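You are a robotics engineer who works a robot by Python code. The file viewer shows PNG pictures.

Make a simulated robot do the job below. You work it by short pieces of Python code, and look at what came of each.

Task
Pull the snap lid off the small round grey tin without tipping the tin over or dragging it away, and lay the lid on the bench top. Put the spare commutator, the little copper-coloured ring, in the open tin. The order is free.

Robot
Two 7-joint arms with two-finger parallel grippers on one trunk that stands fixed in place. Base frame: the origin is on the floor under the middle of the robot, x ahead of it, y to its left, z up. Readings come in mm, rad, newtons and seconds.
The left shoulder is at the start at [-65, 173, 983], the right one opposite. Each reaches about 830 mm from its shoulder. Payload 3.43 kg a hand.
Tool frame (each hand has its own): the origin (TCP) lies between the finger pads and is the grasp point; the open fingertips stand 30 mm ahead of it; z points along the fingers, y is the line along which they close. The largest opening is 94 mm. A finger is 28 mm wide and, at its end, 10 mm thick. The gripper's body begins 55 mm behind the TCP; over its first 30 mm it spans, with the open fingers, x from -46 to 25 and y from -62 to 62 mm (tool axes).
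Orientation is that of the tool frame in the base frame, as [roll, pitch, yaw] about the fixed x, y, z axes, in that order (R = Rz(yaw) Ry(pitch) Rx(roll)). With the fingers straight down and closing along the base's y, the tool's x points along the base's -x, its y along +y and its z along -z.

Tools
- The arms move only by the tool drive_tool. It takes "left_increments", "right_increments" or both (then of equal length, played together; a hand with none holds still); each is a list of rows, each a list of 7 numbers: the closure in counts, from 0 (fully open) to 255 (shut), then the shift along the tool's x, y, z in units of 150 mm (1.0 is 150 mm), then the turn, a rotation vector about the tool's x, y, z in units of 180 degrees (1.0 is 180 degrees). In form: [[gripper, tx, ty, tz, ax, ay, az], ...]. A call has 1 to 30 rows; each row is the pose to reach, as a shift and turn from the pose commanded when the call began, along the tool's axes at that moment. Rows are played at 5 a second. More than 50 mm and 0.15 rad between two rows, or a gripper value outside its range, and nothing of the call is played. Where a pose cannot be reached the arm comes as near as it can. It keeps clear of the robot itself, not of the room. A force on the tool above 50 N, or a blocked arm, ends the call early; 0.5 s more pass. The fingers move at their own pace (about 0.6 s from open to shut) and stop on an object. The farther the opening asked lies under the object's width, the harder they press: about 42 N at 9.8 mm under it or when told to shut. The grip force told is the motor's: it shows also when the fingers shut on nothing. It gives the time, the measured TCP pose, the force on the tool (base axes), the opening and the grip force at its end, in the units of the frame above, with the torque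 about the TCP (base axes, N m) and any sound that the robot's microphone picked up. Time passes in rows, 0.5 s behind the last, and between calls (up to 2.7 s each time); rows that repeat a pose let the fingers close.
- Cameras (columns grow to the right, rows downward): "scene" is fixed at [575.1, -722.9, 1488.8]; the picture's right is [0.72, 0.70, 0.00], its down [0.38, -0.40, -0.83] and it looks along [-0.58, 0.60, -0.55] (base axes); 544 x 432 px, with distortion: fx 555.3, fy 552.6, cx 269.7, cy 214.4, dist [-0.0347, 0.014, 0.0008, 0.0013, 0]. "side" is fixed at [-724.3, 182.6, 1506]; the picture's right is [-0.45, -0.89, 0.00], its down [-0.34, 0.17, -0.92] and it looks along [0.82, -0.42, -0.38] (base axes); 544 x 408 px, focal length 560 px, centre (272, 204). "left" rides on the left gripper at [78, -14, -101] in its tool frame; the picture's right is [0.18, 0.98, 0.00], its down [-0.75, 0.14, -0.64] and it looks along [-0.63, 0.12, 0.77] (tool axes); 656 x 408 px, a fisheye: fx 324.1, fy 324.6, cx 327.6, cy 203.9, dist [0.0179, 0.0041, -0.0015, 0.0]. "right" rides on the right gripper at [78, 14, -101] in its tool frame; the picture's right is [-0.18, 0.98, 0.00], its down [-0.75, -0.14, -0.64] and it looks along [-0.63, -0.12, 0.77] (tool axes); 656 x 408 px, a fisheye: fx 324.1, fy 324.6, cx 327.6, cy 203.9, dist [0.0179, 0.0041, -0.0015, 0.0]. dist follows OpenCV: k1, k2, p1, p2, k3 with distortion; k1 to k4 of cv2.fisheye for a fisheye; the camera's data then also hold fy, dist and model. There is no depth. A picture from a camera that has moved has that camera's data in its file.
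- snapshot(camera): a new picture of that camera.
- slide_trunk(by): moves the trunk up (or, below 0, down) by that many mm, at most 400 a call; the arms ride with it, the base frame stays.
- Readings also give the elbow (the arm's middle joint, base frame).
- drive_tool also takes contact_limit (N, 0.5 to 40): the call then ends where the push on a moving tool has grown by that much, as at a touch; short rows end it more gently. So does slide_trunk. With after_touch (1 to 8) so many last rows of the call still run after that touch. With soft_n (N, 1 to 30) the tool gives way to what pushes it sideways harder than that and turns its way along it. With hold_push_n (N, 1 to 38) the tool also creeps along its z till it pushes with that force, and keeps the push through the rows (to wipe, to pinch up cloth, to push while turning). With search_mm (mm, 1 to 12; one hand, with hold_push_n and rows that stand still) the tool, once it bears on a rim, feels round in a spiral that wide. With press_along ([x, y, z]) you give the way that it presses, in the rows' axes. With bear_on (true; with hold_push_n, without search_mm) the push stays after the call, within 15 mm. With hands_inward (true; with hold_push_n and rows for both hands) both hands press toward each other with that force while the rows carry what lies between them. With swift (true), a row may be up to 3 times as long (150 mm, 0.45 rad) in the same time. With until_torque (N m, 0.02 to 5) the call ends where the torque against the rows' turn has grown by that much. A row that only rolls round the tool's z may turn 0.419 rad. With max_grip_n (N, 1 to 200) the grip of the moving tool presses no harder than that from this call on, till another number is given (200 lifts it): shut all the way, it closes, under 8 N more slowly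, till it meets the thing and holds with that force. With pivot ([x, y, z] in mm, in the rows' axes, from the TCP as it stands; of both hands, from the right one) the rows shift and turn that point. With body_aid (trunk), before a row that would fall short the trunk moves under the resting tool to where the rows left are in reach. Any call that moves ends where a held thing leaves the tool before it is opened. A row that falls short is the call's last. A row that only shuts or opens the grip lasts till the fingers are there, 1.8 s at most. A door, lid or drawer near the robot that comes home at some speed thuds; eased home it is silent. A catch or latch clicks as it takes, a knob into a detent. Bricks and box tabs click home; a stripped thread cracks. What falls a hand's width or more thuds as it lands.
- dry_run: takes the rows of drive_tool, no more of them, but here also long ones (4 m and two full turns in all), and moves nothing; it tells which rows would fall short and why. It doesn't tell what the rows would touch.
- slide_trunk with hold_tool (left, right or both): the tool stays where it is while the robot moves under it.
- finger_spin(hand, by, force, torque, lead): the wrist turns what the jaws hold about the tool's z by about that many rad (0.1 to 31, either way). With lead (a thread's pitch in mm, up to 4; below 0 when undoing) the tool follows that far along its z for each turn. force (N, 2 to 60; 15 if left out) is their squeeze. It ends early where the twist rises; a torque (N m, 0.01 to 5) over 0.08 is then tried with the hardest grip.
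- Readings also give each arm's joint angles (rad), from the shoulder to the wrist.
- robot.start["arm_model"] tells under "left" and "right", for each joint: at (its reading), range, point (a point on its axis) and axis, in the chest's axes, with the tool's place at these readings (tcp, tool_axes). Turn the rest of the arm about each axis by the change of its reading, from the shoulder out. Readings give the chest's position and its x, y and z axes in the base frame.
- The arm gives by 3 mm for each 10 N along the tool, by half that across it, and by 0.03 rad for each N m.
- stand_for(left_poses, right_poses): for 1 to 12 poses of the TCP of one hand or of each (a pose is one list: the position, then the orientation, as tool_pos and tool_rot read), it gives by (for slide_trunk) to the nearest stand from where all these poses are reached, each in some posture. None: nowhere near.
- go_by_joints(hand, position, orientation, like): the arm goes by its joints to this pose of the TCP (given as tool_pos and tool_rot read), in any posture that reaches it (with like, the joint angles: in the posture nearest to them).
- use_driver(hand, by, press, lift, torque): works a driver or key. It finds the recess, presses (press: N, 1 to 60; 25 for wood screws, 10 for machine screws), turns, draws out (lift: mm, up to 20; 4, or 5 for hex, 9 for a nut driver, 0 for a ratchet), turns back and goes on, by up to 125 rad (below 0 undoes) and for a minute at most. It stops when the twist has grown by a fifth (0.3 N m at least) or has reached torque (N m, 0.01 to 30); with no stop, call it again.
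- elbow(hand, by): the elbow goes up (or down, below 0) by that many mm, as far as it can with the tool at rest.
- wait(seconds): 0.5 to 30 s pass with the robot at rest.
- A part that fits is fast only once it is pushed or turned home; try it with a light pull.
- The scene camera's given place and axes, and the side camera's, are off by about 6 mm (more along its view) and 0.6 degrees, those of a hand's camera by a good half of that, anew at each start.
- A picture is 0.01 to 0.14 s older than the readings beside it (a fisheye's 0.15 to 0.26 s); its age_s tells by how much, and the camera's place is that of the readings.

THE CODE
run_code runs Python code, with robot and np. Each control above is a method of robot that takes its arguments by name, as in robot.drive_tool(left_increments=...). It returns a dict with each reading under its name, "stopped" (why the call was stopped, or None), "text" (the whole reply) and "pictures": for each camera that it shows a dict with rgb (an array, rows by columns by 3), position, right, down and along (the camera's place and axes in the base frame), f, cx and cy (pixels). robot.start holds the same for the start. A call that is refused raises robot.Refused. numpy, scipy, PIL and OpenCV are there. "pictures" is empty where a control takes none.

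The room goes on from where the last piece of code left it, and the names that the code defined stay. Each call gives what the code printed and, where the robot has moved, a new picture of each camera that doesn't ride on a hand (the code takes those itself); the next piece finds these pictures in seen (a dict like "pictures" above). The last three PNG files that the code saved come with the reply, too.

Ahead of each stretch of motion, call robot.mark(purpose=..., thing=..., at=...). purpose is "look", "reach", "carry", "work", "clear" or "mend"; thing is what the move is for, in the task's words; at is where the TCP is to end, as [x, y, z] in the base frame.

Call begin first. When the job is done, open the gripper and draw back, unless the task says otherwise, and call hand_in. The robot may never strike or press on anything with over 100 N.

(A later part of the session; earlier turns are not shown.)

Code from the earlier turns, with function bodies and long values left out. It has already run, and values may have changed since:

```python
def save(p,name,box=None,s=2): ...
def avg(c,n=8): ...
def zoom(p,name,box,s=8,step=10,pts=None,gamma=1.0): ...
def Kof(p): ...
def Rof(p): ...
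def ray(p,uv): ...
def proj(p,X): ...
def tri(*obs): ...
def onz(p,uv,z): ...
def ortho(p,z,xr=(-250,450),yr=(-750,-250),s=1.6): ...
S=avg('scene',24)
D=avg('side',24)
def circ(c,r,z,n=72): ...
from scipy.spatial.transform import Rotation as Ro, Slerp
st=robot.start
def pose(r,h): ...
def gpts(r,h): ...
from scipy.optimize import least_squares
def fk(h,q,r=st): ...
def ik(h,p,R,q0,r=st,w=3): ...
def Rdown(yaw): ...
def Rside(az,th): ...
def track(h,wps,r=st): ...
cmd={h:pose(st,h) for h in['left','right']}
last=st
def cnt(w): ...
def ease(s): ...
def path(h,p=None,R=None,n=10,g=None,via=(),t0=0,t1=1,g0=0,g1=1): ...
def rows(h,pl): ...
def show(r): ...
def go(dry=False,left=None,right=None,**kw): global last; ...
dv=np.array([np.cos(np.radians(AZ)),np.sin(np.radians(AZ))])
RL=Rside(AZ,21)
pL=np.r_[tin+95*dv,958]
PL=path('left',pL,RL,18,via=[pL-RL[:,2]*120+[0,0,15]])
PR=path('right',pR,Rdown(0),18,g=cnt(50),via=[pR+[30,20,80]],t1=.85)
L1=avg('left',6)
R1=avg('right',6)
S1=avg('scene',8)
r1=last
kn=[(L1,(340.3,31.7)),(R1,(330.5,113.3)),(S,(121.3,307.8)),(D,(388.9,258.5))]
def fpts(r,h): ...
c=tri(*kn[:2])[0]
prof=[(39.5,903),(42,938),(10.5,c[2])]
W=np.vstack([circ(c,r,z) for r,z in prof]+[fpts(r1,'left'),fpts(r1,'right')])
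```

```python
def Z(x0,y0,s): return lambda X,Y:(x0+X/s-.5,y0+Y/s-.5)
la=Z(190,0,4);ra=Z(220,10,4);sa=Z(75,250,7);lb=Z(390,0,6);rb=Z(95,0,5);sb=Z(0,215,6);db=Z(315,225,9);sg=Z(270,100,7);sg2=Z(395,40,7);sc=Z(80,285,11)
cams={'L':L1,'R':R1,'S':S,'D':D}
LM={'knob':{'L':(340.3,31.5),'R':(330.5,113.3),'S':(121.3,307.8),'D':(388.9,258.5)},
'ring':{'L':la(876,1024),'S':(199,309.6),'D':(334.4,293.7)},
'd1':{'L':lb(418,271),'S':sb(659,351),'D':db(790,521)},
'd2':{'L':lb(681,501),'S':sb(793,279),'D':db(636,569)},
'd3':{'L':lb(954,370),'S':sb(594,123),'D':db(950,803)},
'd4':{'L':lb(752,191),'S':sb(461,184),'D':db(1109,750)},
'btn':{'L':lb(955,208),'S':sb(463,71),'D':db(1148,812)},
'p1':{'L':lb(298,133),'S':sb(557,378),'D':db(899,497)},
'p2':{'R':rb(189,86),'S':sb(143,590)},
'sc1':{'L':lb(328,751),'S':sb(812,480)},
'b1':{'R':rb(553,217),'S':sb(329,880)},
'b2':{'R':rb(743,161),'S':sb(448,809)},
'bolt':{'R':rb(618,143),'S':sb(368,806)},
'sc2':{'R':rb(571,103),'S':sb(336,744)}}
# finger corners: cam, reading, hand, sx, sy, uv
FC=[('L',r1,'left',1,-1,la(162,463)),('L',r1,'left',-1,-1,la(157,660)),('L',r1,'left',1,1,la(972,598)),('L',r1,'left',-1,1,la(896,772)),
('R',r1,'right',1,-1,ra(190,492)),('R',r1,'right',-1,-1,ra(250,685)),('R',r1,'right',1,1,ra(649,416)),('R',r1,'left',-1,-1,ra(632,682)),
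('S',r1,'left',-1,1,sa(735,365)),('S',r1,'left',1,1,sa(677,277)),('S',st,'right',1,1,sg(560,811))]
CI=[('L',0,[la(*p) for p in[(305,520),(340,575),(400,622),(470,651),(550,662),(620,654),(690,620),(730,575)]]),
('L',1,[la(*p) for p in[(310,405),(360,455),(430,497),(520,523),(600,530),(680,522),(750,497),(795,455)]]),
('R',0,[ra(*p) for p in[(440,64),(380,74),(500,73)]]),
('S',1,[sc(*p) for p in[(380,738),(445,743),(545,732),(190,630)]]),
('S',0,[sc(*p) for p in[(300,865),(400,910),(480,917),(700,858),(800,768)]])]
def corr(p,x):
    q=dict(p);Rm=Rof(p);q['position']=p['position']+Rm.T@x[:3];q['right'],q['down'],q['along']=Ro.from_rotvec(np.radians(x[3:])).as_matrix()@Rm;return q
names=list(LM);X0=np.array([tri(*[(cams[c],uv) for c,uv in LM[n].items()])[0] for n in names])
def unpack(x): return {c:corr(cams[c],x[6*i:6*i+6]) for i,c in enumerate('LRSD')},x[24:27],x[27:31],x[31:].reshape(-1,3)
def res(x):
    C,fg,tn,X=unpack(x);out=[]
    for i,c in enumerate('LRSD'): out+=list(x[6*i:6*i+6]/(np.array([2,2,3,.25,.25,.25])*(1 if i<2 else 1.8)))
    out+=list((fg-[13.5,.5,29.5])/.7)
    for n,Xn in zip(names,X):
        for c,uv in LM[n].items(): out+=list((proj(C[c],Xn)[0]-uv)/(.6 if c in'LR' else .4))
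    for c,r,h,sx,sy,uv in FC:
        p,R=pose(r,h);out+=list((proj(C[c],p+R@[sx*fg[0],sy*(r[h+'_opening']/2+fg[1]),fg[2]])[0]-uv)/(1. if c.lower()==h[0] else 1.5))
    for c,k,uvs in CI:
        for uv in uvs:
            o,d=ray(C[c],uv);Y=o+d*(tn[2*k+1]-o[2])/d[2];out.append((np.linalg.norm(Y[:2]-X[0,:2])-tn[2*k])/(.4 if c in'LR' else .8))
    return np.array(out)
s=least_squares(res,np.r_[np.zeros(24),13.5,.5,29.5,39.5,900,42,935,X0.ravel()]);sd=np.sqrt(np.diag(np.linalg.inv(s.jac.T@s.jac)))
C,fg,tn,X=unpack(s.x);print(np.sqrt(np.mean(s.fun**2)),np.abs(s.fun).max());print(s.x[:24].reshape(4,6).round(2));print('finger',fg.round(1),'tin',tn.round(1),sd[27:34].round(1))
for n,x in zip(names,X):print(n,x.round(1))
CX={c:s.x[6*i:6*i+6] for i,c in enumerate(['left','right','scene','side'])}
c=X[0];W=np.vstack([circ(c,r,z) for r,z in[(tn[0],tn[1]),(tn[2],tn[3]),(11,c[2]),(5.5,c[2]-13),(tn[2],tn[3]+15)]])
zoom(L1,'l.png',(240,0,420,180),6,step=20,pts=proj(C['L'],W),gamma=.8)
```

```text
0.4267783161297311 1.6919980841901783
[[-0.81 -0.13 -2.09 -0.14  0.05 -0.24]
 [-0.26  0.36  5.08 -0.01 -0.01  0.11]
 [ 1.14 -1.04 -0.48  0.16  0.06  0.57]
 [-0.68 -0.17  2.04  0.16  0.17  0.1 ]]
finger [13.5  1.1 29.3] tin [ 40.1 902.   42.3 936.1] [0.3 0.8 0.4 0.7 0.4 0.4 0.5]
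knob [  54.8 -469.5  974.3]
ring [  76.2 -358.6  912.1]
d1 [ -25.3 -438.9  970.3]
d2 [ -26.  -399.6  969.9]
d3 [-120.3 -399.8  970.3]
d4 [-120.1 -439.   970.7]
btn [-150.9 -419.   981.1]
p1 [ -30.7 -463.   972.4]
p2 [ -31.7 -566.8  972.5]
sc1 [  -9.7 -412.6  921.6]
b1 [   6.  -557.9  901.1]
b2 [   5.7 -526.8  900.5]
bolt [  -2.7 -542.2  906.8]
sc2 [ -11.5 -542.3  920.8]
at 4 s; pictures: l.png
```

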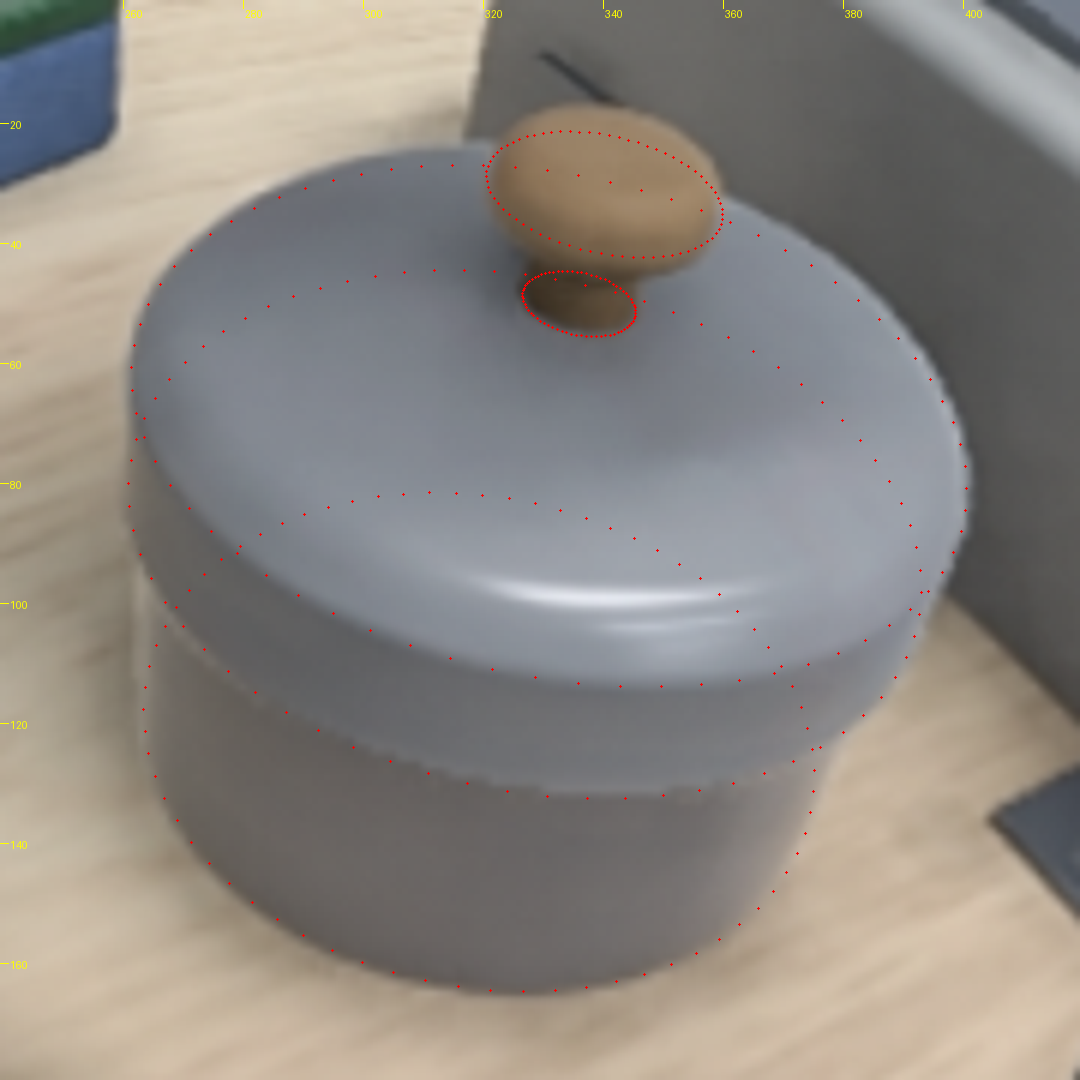

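```python
tin=np.array([54.8,-469.5])
pL=np.r_[tin+28*dv,926.];pR=np.r_[tin+[.3,0],995.5]
PL=path('left',pL,RL,8,via=[np.r_[tin+50*dv,940.]]);PR=path('right',pR,None,8,g=cnt(40))
r=go(True,PL,PR)
if 'every row' in r['text']:
    robot.mark(purpose='reach',thing='small round grey tin (left hand) and the knob of its snap lid (right hand)',at=[float(v) for v in pL])
    go(False,PL,PR,contact_limit=8)
    def cam(c,n=4): return corr(avg(c,n),CX[c])
    L2=cam('left');R2=cam('right');S2=cam('scene',8)
    W=np.vstack([circ(tin,r,z) for r,z in[(40.1,902),(42.3,936),(11,974.3)]])
    zoom(L2,'l.png',(0,0,656,408),2,step=50,pts=proj(L2,W));zoom(R2,'r.png',(0,0,656,408),2,step=50,pts=proj(R2,W));zoom(S2,'s.png',(75,250,235,390),7,gamma=.7)
```

```text
every row is in reach
t 8.1 stopped None
left tool_pos=[74.5, -447.4, 925.6] tool_rot=[-3.134, -1.196, -2.28] ft_force=[-0.2, 0.3, -0.2] wrist_torque=[-0.03, -0.03, 0.02] opening=93.9 gripper_force=0.1 joint angles=[-0.85, 1.21, 0.384, 1.26, 0.768, 0.7, 1.272] elbow=[156.5, -27.8, 1112.7]
right tool_pos=[55.8, -471.5, 995.2] tool_rot=[3.139, 0.001, -3.138] ft_force=[0.7, -0.1, 0.3] wrist_torque=[0.04, 0.0, -0.02] opening=40.0 gripper_force=0.0 joint angles=[0.14, -0.527, -0.625, 2.035, -0.469, 1.206, -0.689] elbow=[-161.9, -273.2, 1275.7]
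[-94.1, 0.0, 988.5] [("left joints allow a turn about the tool's z of", [5.411, -1.92]), ("right joints allow a turn about the tool's z of", [4.712, -2.967])]
at 8 s; pictures: scene, side, l.png, r.png, s.png
```

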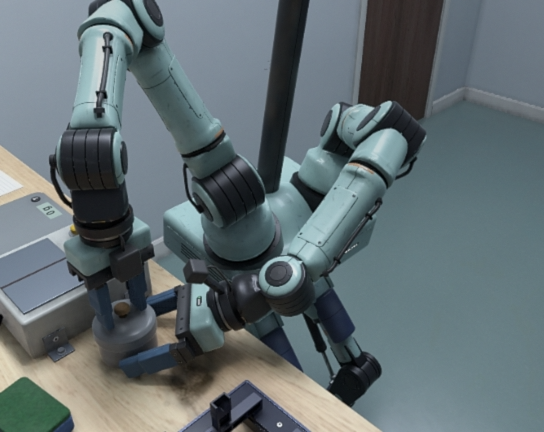

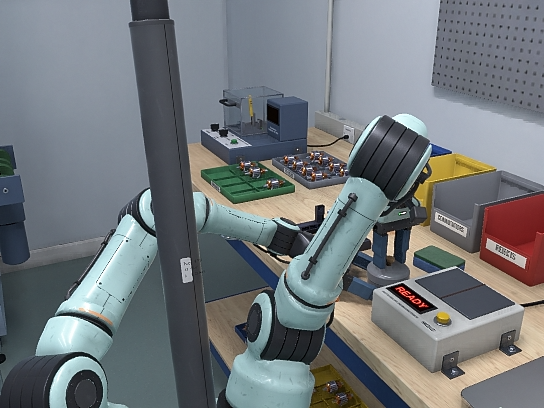

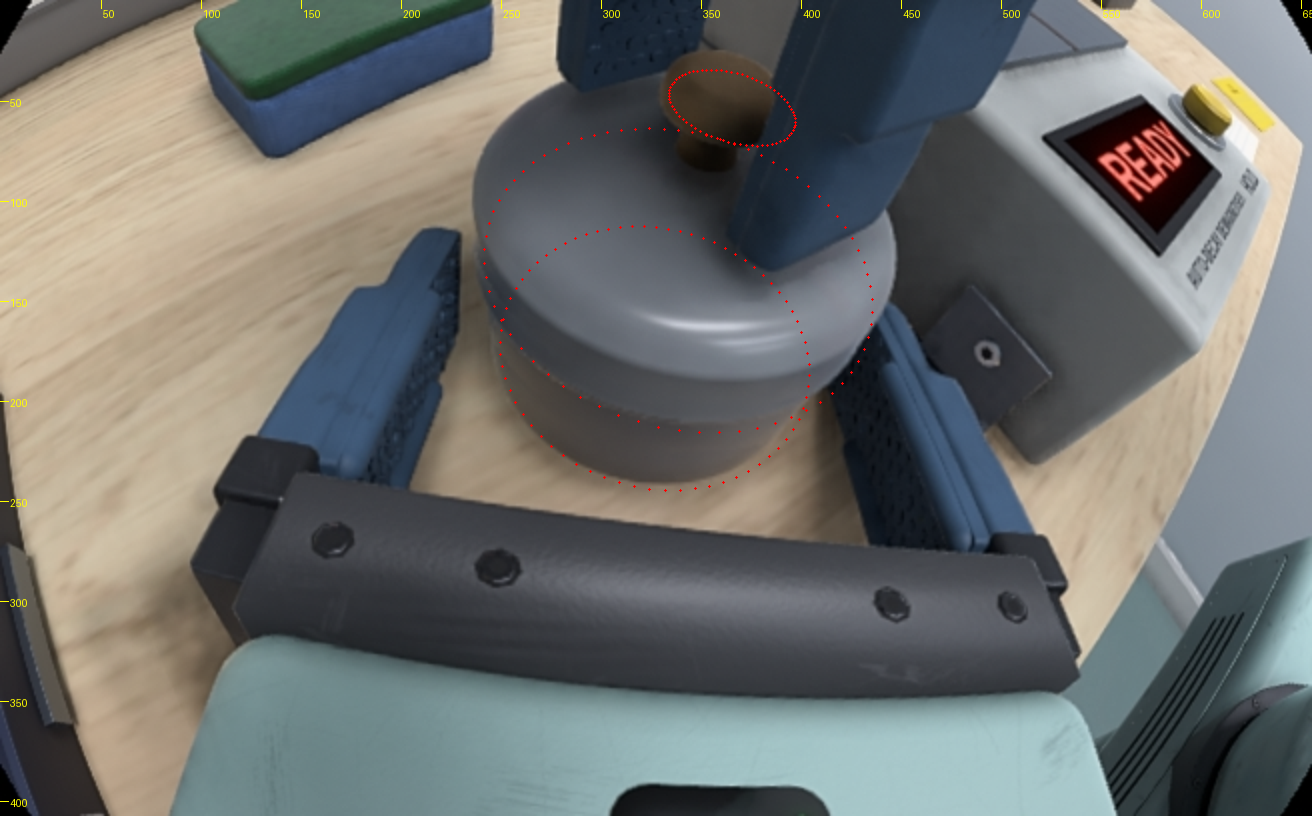

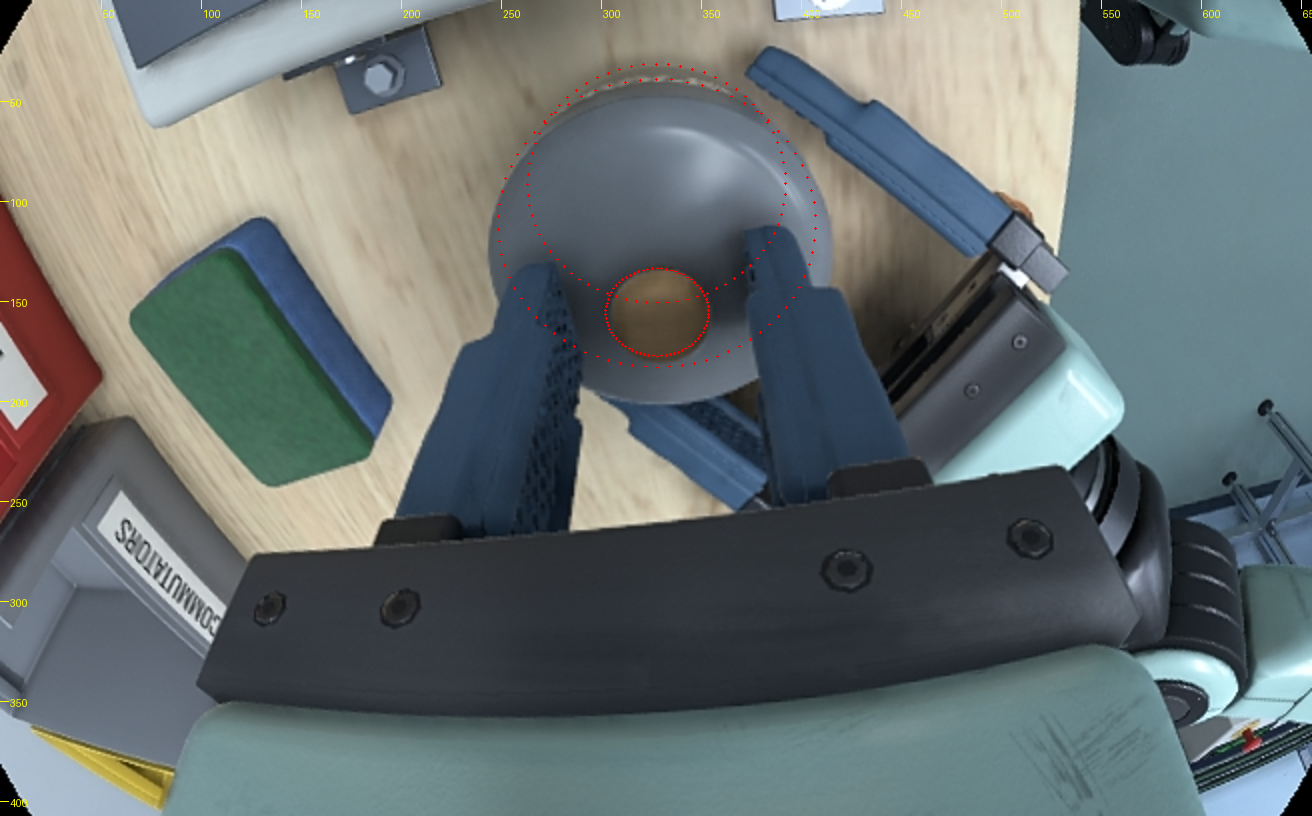

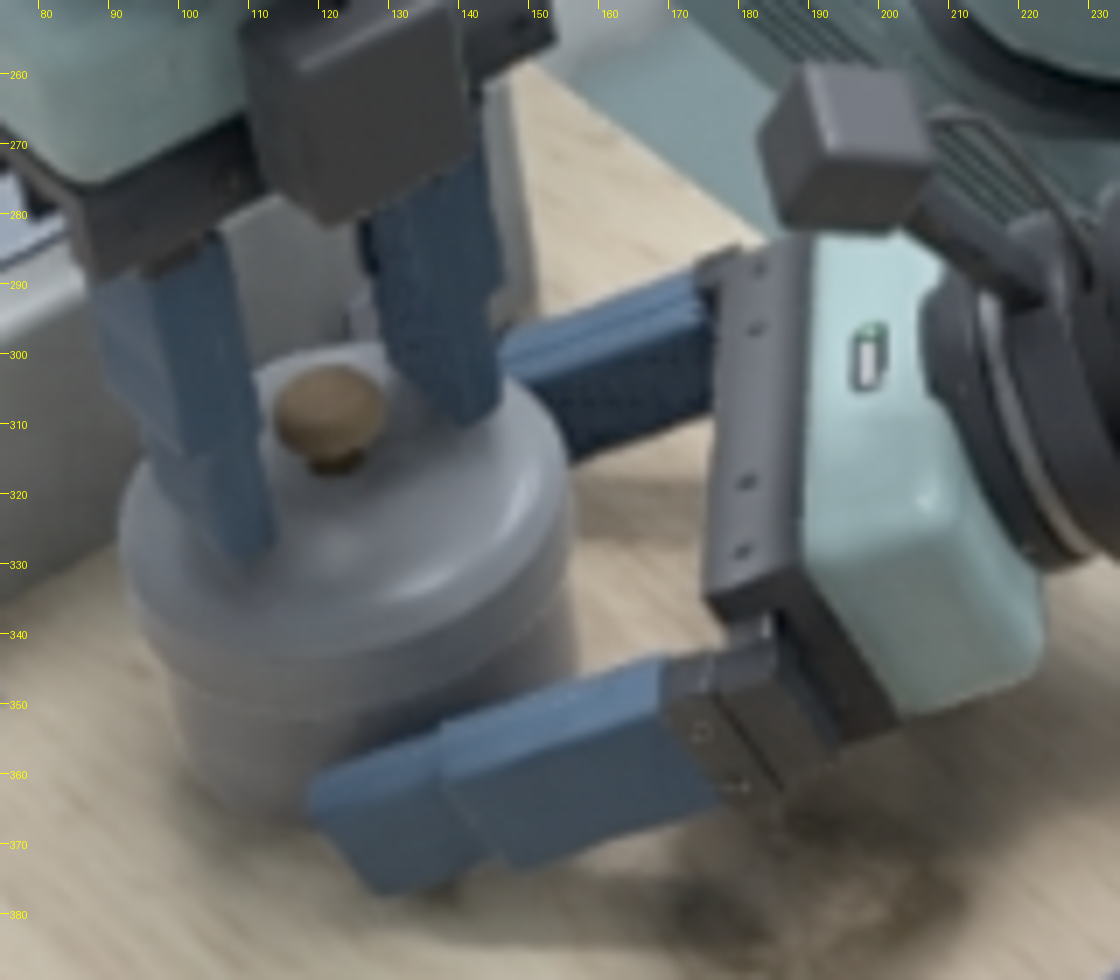

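```python
r2=last
print('knob by right',onz(R2,(329,157.5),974.3),'by left',onz(L2,(361,48.5),974.3))
l2=Z(0,0,2)
def fitc(p,uvs,z,r=None):
    Y=np.array([onz(p,uv,z)[:2] for uv in uvs])
    s=least_squares(lambda x:np.linalg.norm(Y-x[:2],axis=1)-(x[2] if r is None else r),np.r_[tin,40]);return s.x.round(1)
print(fitc(L2,[l2(*p) for p in[(503,380),(540,440),(600,474),(665,483),(730,468),(780,432)]],902,40.1))
p,R=pose(r2,'right');ax=p+np.array([(x,y,21) for x in(-13,0,13) for y in(-21,0,21)])@R.T
zoom(R2,'r.png',(250,10,450,230),5,step=20,pts=proj(R2,ax),gamma=.6)
p,R=pose(r2,'left');ax=p+np.array([(x,y,z) for x in(-14,14) for y in(-48,48) for z in range(-30,31,5)])@R.T
zoom(S2,'s.png',(85,290,185,390),10,gamma=.6,pts=proj(S2,np.vstack([ax,circ(tin,42.3,936)])))
```

```text
knob by right [  55.3 -469.2  974.3] by left [  55.1 -471.9  974.3]
[  55.6 -471.9   40. ]
at 8 s; pictures: r.png, s.png
```

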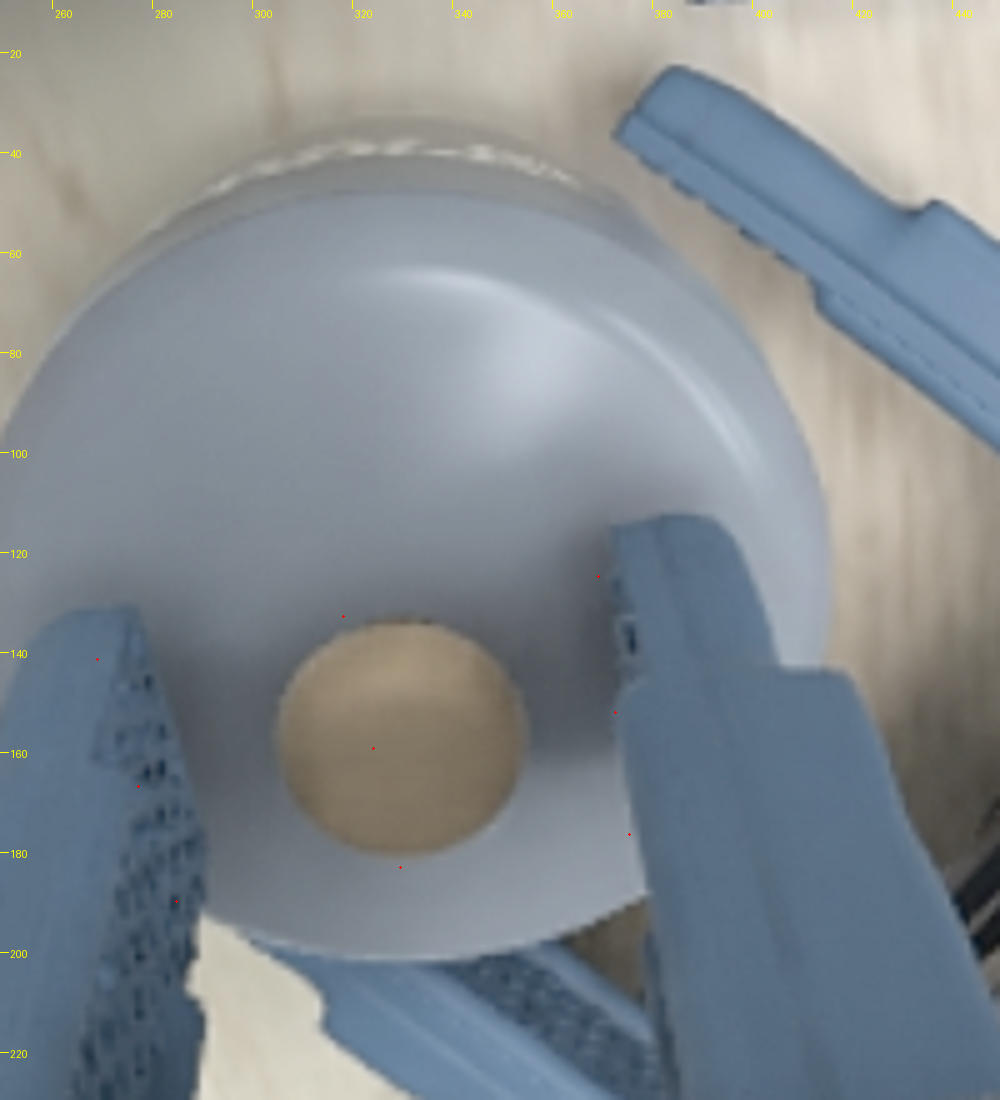

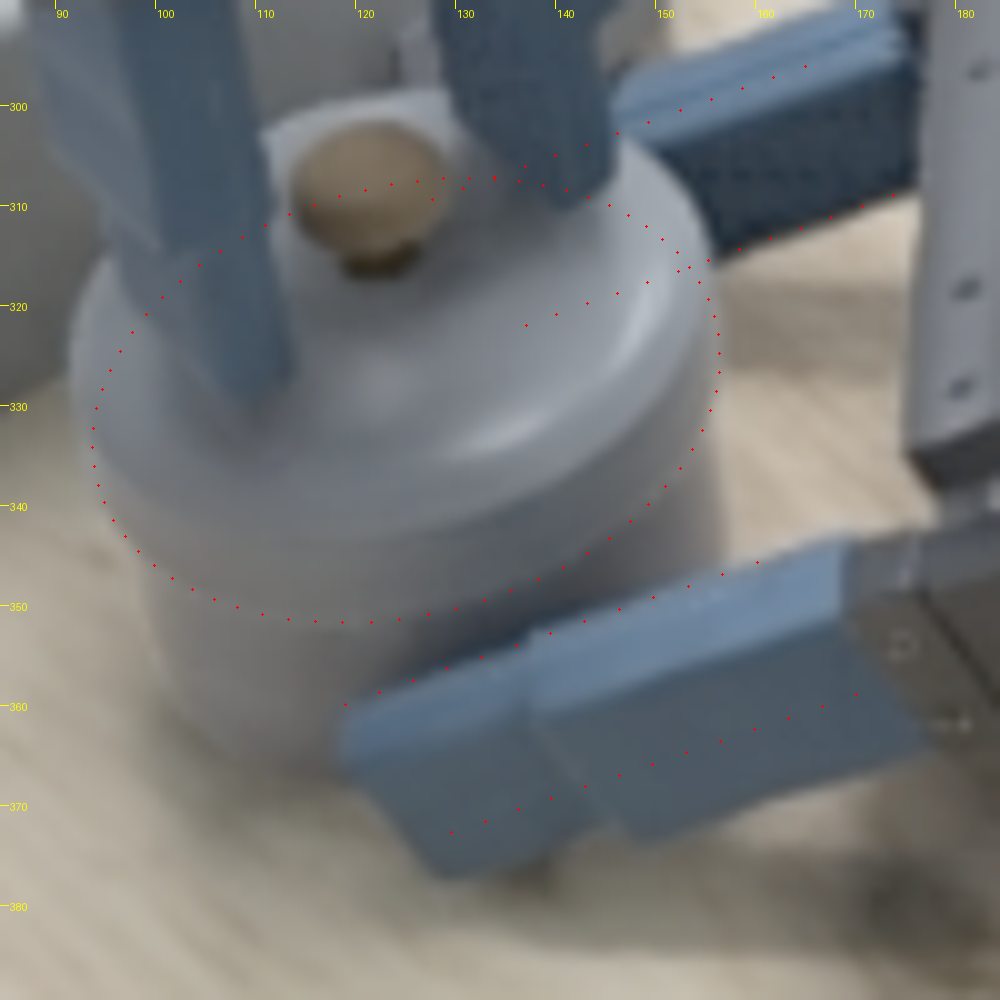

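```python
robot.mark(purpose='reach',thing='grip the small round grey tin and the knob of its snap lid',at=[55.0,-469.5,995.0])
PL=path('left',cmd['left'][0]-np.r_[dv*1.0,0],None,6,g=255,t1=.17,g1=.17)
PR=path('right',cmd['right'][0]+[-.3,1.8,-.5],None,6,g=255,t1=.34,g0=.34,g1=.5)
go(False,PL,PR,max_grip_n=35)
print(last['text'])
L3=cam('left');R3=cam('right');S3=cam('scene',8)
zoom(L3,'l.png',(150,0,550,300),3,step=50,gamma=.8);zoom(R3,'r.png',(200,0,560,280),3,step=50,gamma=.8);zoom(S3,'s.png',(75,250,235,390),7,gamma=.7)
```

```text
t 11.0 stopped None
left tool_pos=[74.3, -447.2, 925.7] tool_rot=[-3.129, -1.21, -2.283] ft_force=[0.7, 1.7, 0.3] wrist_torque=[-0.13, -0.03, -0.08] opening=80.2 gripper_force=33.2 joint angles=[-0.841, 1.213, 0.394, 1.264, 0.773, 0.698, 1.258] elbow=[157.0, -27.3, 1107.1]
right tool_pos=[55.8, -469.1, 995.7] tool_rot=[-3.132, 0.001, -3.14] ft_force=[0.8, -3.5, -0.9] wrist_torque=[-0.1, -0.03, 0.01] opening=19.2 gripper_force=32.3 joint angles=[0.148, -0.536, -0.609, 2.046, -0.478, 1.201, -0.677] elbow=[-160.5, -271.5, 1276.5]
[-94.2, -0.1, 988.5] [('left_mean force', [0.06, 2.2, 0.74]), ('right_mean force', [-0.14, -3.17, 0.12]), ("left joints allow a turn about the tool's z of", [5.411, -1.92]), ("right joints allow a turn about the tool's z of", [4.712, -2.967]), ('heard', 'pop')]
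t: 11.0
left_tool_pos: [74.3, -447.2, 925.7]
left_tool_rot: [-3.129, -1.21, -2.283]
left_ft_force: [0.7, 1.7, 0.3]
left_mean force: [0.06, 2.2, 0.74]
left_wrist_torque: [-0.13, -0.03, -0.08]
left_opening: 80.2
left_gripper_force: 33.2
left_joint angles: [-0.841, 1.213, 0.394, 1.264, 0.773, 0.698, 1.258]
left_elbow: [157.0, -27.3, 1107.1]
right_tool_pos: [55.8, -469.1, 995.7]
right_tool_rot: [-3.132, 0.001, -3.14]
right_ft_force: [0.8, -3.5, -0.9]
right_mean force: [-0.14, -3.17, 0.12]
right_wrist_torque: [-0.1, -0.03, 0.01]
right_opening: 19.2
right_gripper_force: 32.3
right_joint angles: [0.148, -0.536, -0.609, 2.046, -0.478, 1.201, -0.677]
right_elbow: [-160.5, -271.5, 1276.5]
left joints allow a turn about the tool's z of: [5.411, -1.92]
right joints allow a turn about the tool's z of: [4.712, -2.967]
trunk travel left (down, up): [-261.0, 74.0]
chest position: [-94.2, -0.1, 988.5]
chest axes: [[0.9876, 0.0, -0.1567], [0.0, 1.0, 0.0001], [0.1567, -0.0001, 0.9876]]
heard: pop
at 11 s; pictures: scene, side, l.png, r.png, s.png
```

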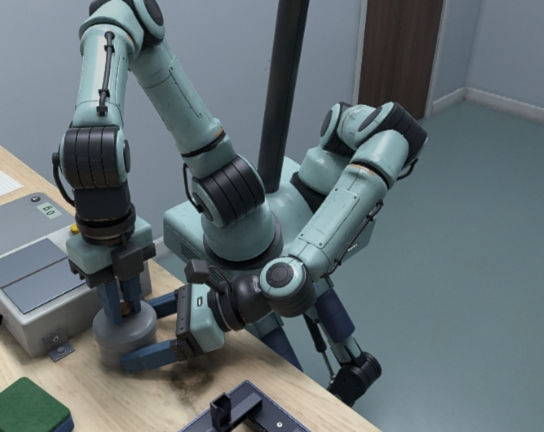

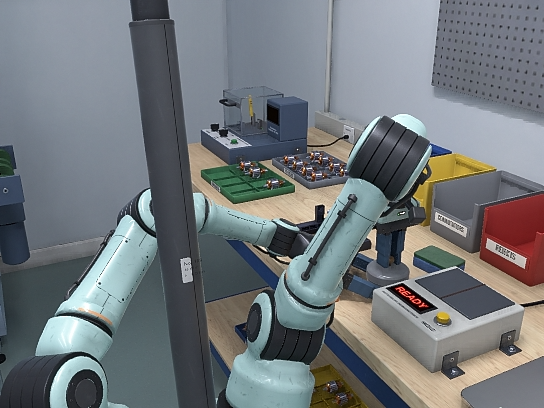

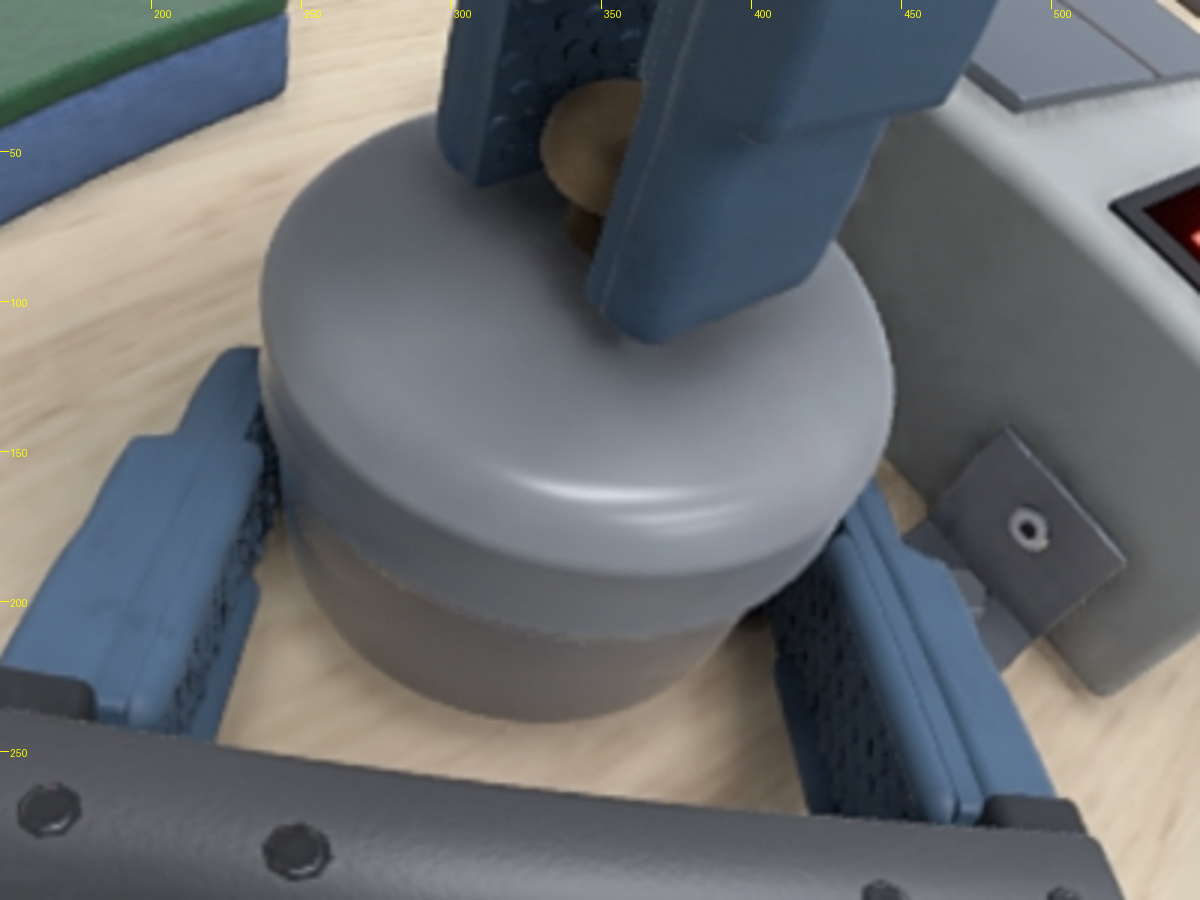

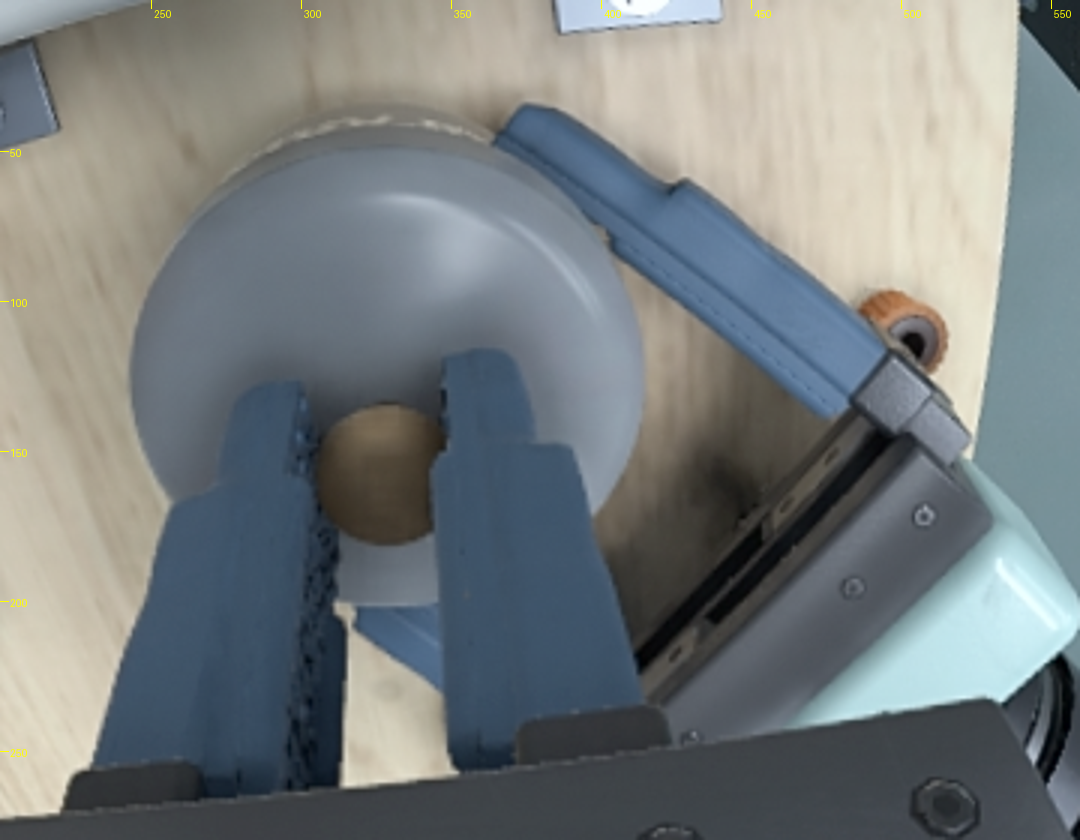

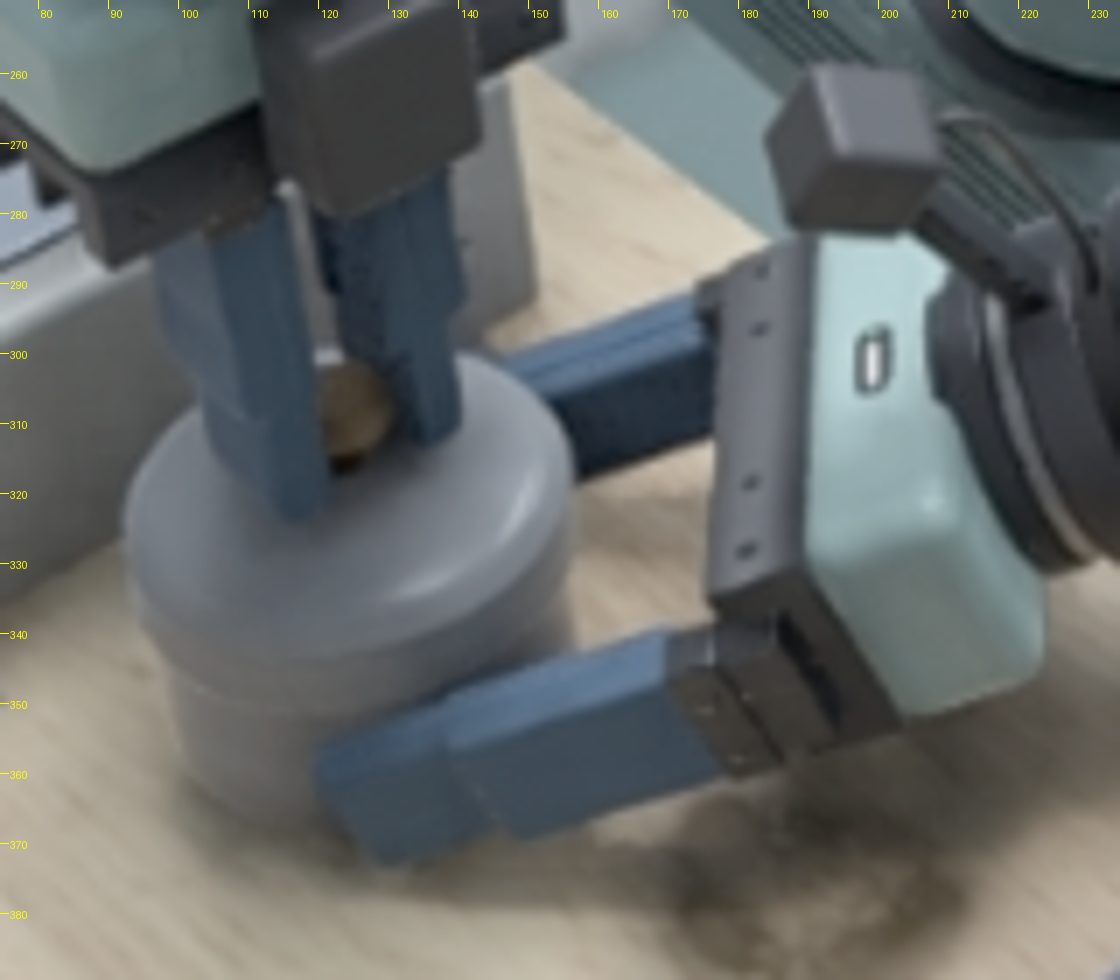

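```python
r3=last
pR=cmd['right'][0]+[0,-.8,34]
robot.mark(purpose='work',thing='pull the snap lid off the tin',at=[float(v) for v in pR])
go(False,None,path('right',pR,None,8))
L4=cam('left');R4=cam('right');S4=cam('scene',8);r4=last
zoom(L4,'l.png',(150,0,550,300),3,step=50,gamma=.8);zoom(S4,'s.png',(75,250,235,390),7,gamma=.7)
```

```text
t 13.2 stopped None
left tool_pos=[74.2, -447.4, 925.7] tool_rot=[-3.138, -1.204, -2.273] ft_force=[0.2, -0.4, 0.1] wrist_torque=[0.06, -0.01, -0.01] opening=80.2 gripper_force=32.9 joint angles=[-0.846, 1.211, 0.389, 1.264, 0.771, 0.698, 1.267] elbow=[158.1, -27.7, 1113.1]
right tool_pos=[54.9, -468.2, 1029.8] tool_rot=[-3.138, 0.004, -3.14] ft_force=[0.5, -0.4, -0.5] wrist_torque=[0.0, 0.01, 0.02] opening=19.2 gripper_force=32.4 joint angles=[0.159, -0.557, -0.553, 1.958, -0.459, 1.321, -0.686] elbow=[-164.9, -267.8, 1274.6]
[-94.2, 0.0, 988.5] [("right joints allow a turn about the tool's z of", [4.712, -2.967])]
at 13 s; pictures: scene, side, l.png, s.png
```

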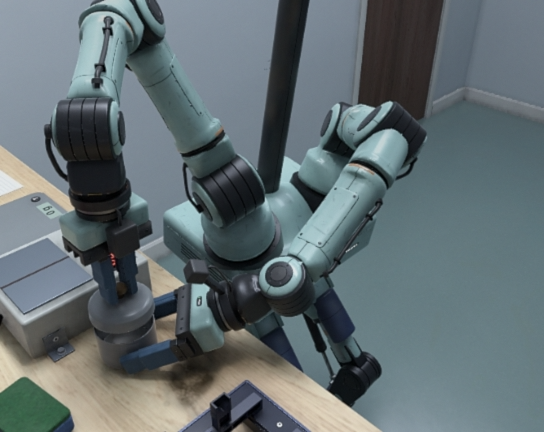

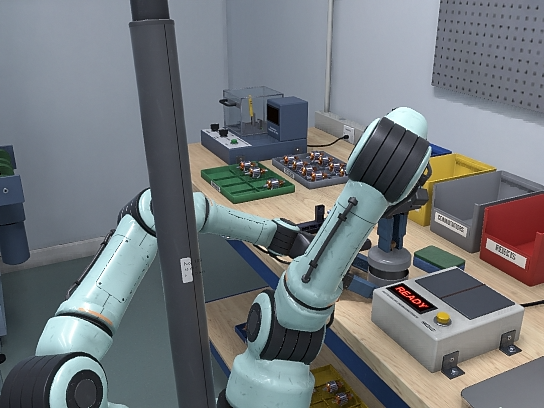

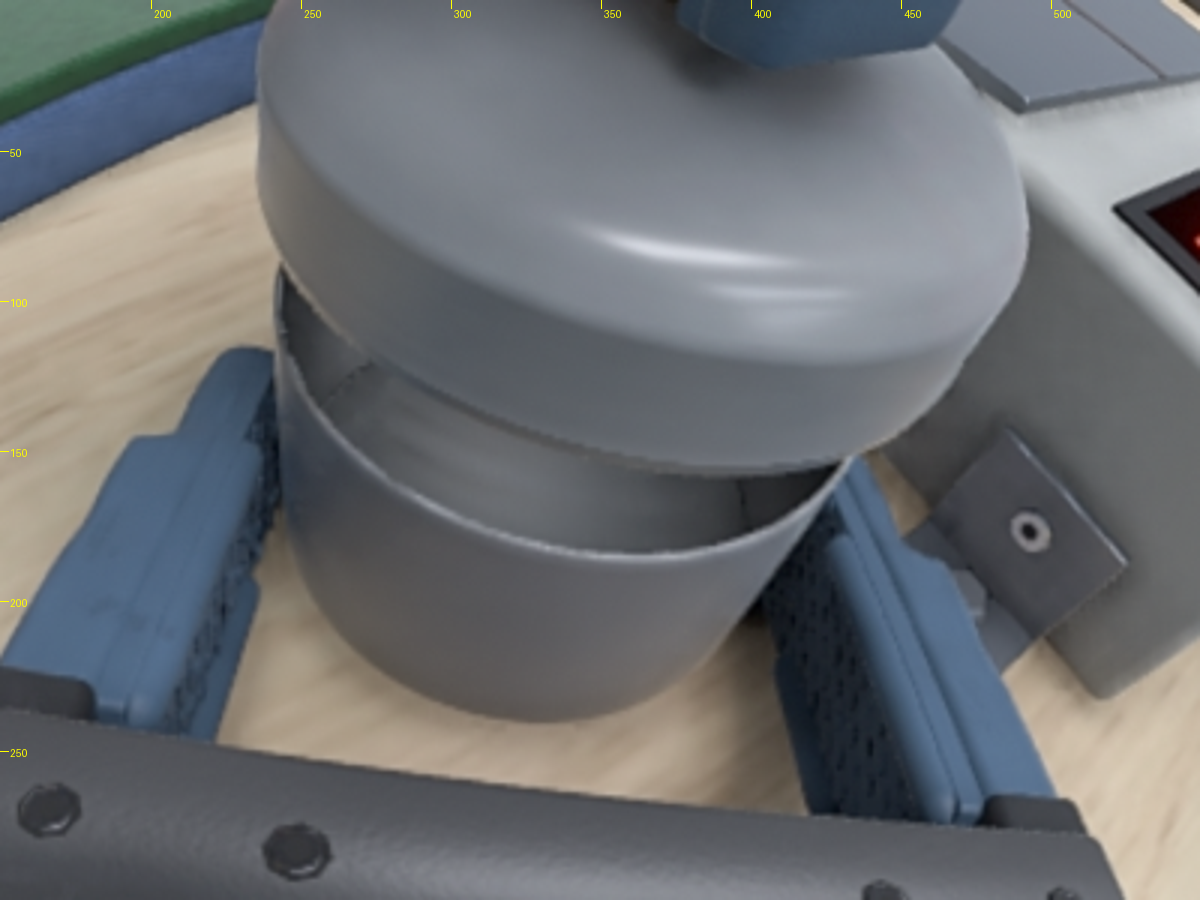

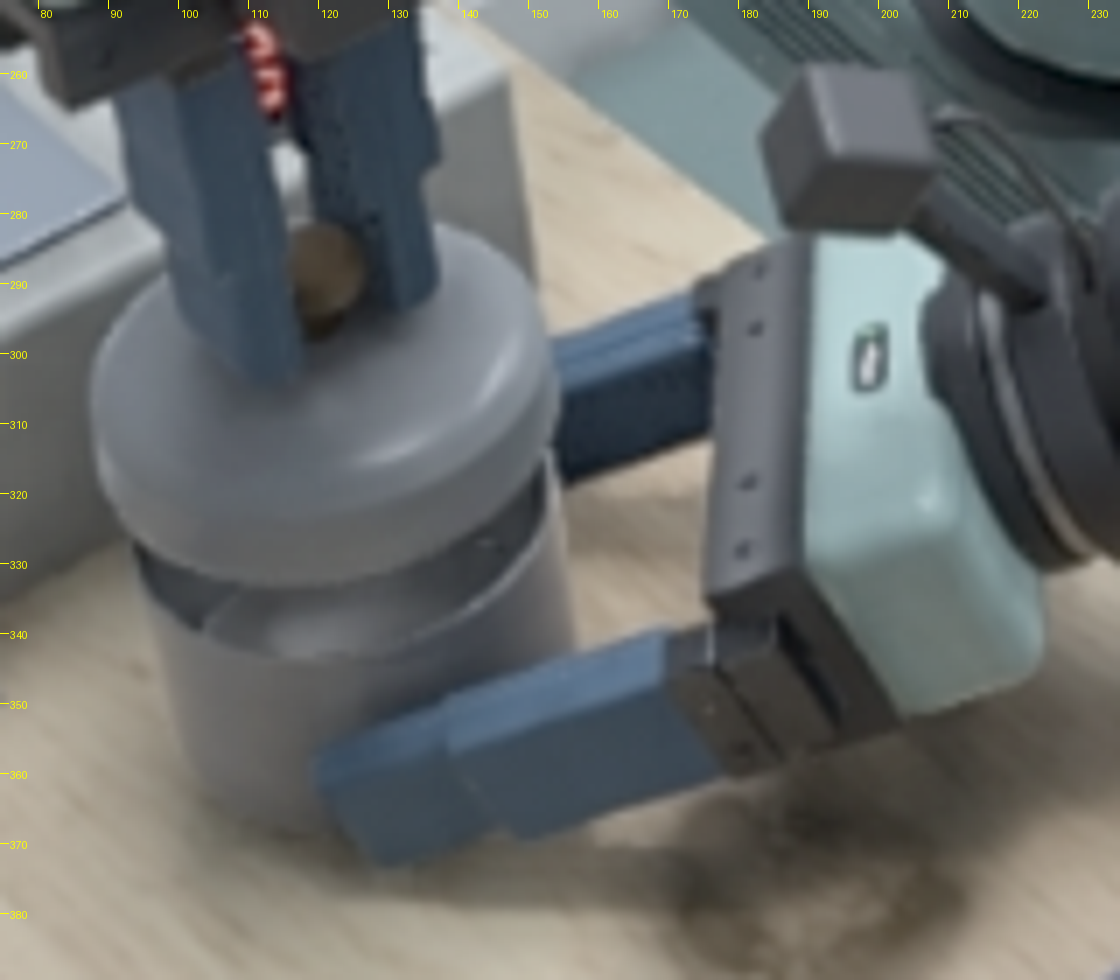

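```python
lid=np.array([158,-537.])
PR=path('right',np.r_[lid,965],None,11,via=[[150,-532,1036],[158,-537,1030]])
for g,p,R in PR: print(round(np.linalg.norm(p[:2]-tin)),round(p[2]-59.7),end=' | ')
assert all(np.linalg.norm(p[:2]-tin)>95 or p[2]-59.7>960 for g,p,R in PR)
robot.mark(purpose='carry',thing='snap lid to the bench top',at=[158.,-537.,959.5])
go(False,None,PR)
if not last['stopped']:
    p0,R_=cmd['right']
    go(False,None,[(255,p0-[0,0,d],R_) for d in(2,3.5,5,6,7,8,9)],contact_limit=2.5)
R5=cam('right');S5=cam('scene',8)
zoom(R5,'r.png',(0,0,656,408),2,step=50,gamma=.8);zoom(S5,'s.png',(60,270,260,432),6,gamma=.7);zoom(cam('left'),'l.png',(0,0,656,408),2,step=50,gamma=.8)
```

```text
4 970 | 14 970 | 31 971 | 51 972 | 73 971 | 96 967 | 115 955 | 122 936 | 123 920 | 123 909 | 123 905 | t 15.7 stopped None
left tool_pos=[74.2, -447.2, 925.6] tool_rot=[-3.138, -1.204, -2.273] ft_force=[0.3, 0.1, -0.8] wrist_torque=[0.01, -0.04, 0.02] opening=80.2 gripper_force=33.4 joint angles=[-0.846, 1.211, 0.389, 1.264, 0.771, 0.696, 1.267] elbow=[158.1, -27.7, 1113.1]
right tool_pos=[157.1, -538.1, 965.4] tool_rot=[-3.138, 0.004, -3.138] ft_force=[0.3, 0.2, -0.8] wrist_torque=[-0.01, -0.02, 0.02] opening=19.2 gripper_force=32.3 joint angles=[0.047, -0.038, -0.874, 1.689, -0.12, 1.1, -0.923] elbow=[-9.1, -308.2, 1271.9]
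[-94.2, 0.0, 988.5] [("right joints allow a turn about the tool's z of", [3.84, -2.094])]
t 17.3 stopped stopped in row 6 (right hand): the force on the tool changed by as much as was asked; the commanded pose now lies on the row's line, as far along as the tool got
left tool_pos=[74.2, -447.3, 925.6] tool_rot=[-3.138, -1.204, -2.273] ft_force=[-0.9, -0.2, -0.3] wrist_torque=[0.02, -0.01, -0.01] opening=80.2 gripper_force=32.6 joint angles=[-0.846, 1.211, 0.389, 1.264, 0.771, 0.698, 1.267] elbow=[158.1, -27.7, 1113.1]
right tool_pos=[157.4, -536.4, 960.4] tool_rot=[-3.138, 0.005, -3.14] ft_force=[-0.4, -0.7, 0.3] wrist_torque=[0.02, -0.02, 0.02] opening=19.2 gripper_force=32.0 joint angles=[0.051, -0.035, -0.876, 1.702, -0.117, 1.084, -0.925] elbow=[-6.7, -311.3, 1271.1]
[-94.2, 0.0, 988.5] [("right joints allow a turn about the tool's z of", [3.84, -2.094]), ('stopped in row 6 (right hand)', "the force on the tool changed by as much as was asked; the commanded pose now lies on the row's line, as far along as the tool got")]
at 17 s; pictures: scene, side, r.png, s.png, l.png
```

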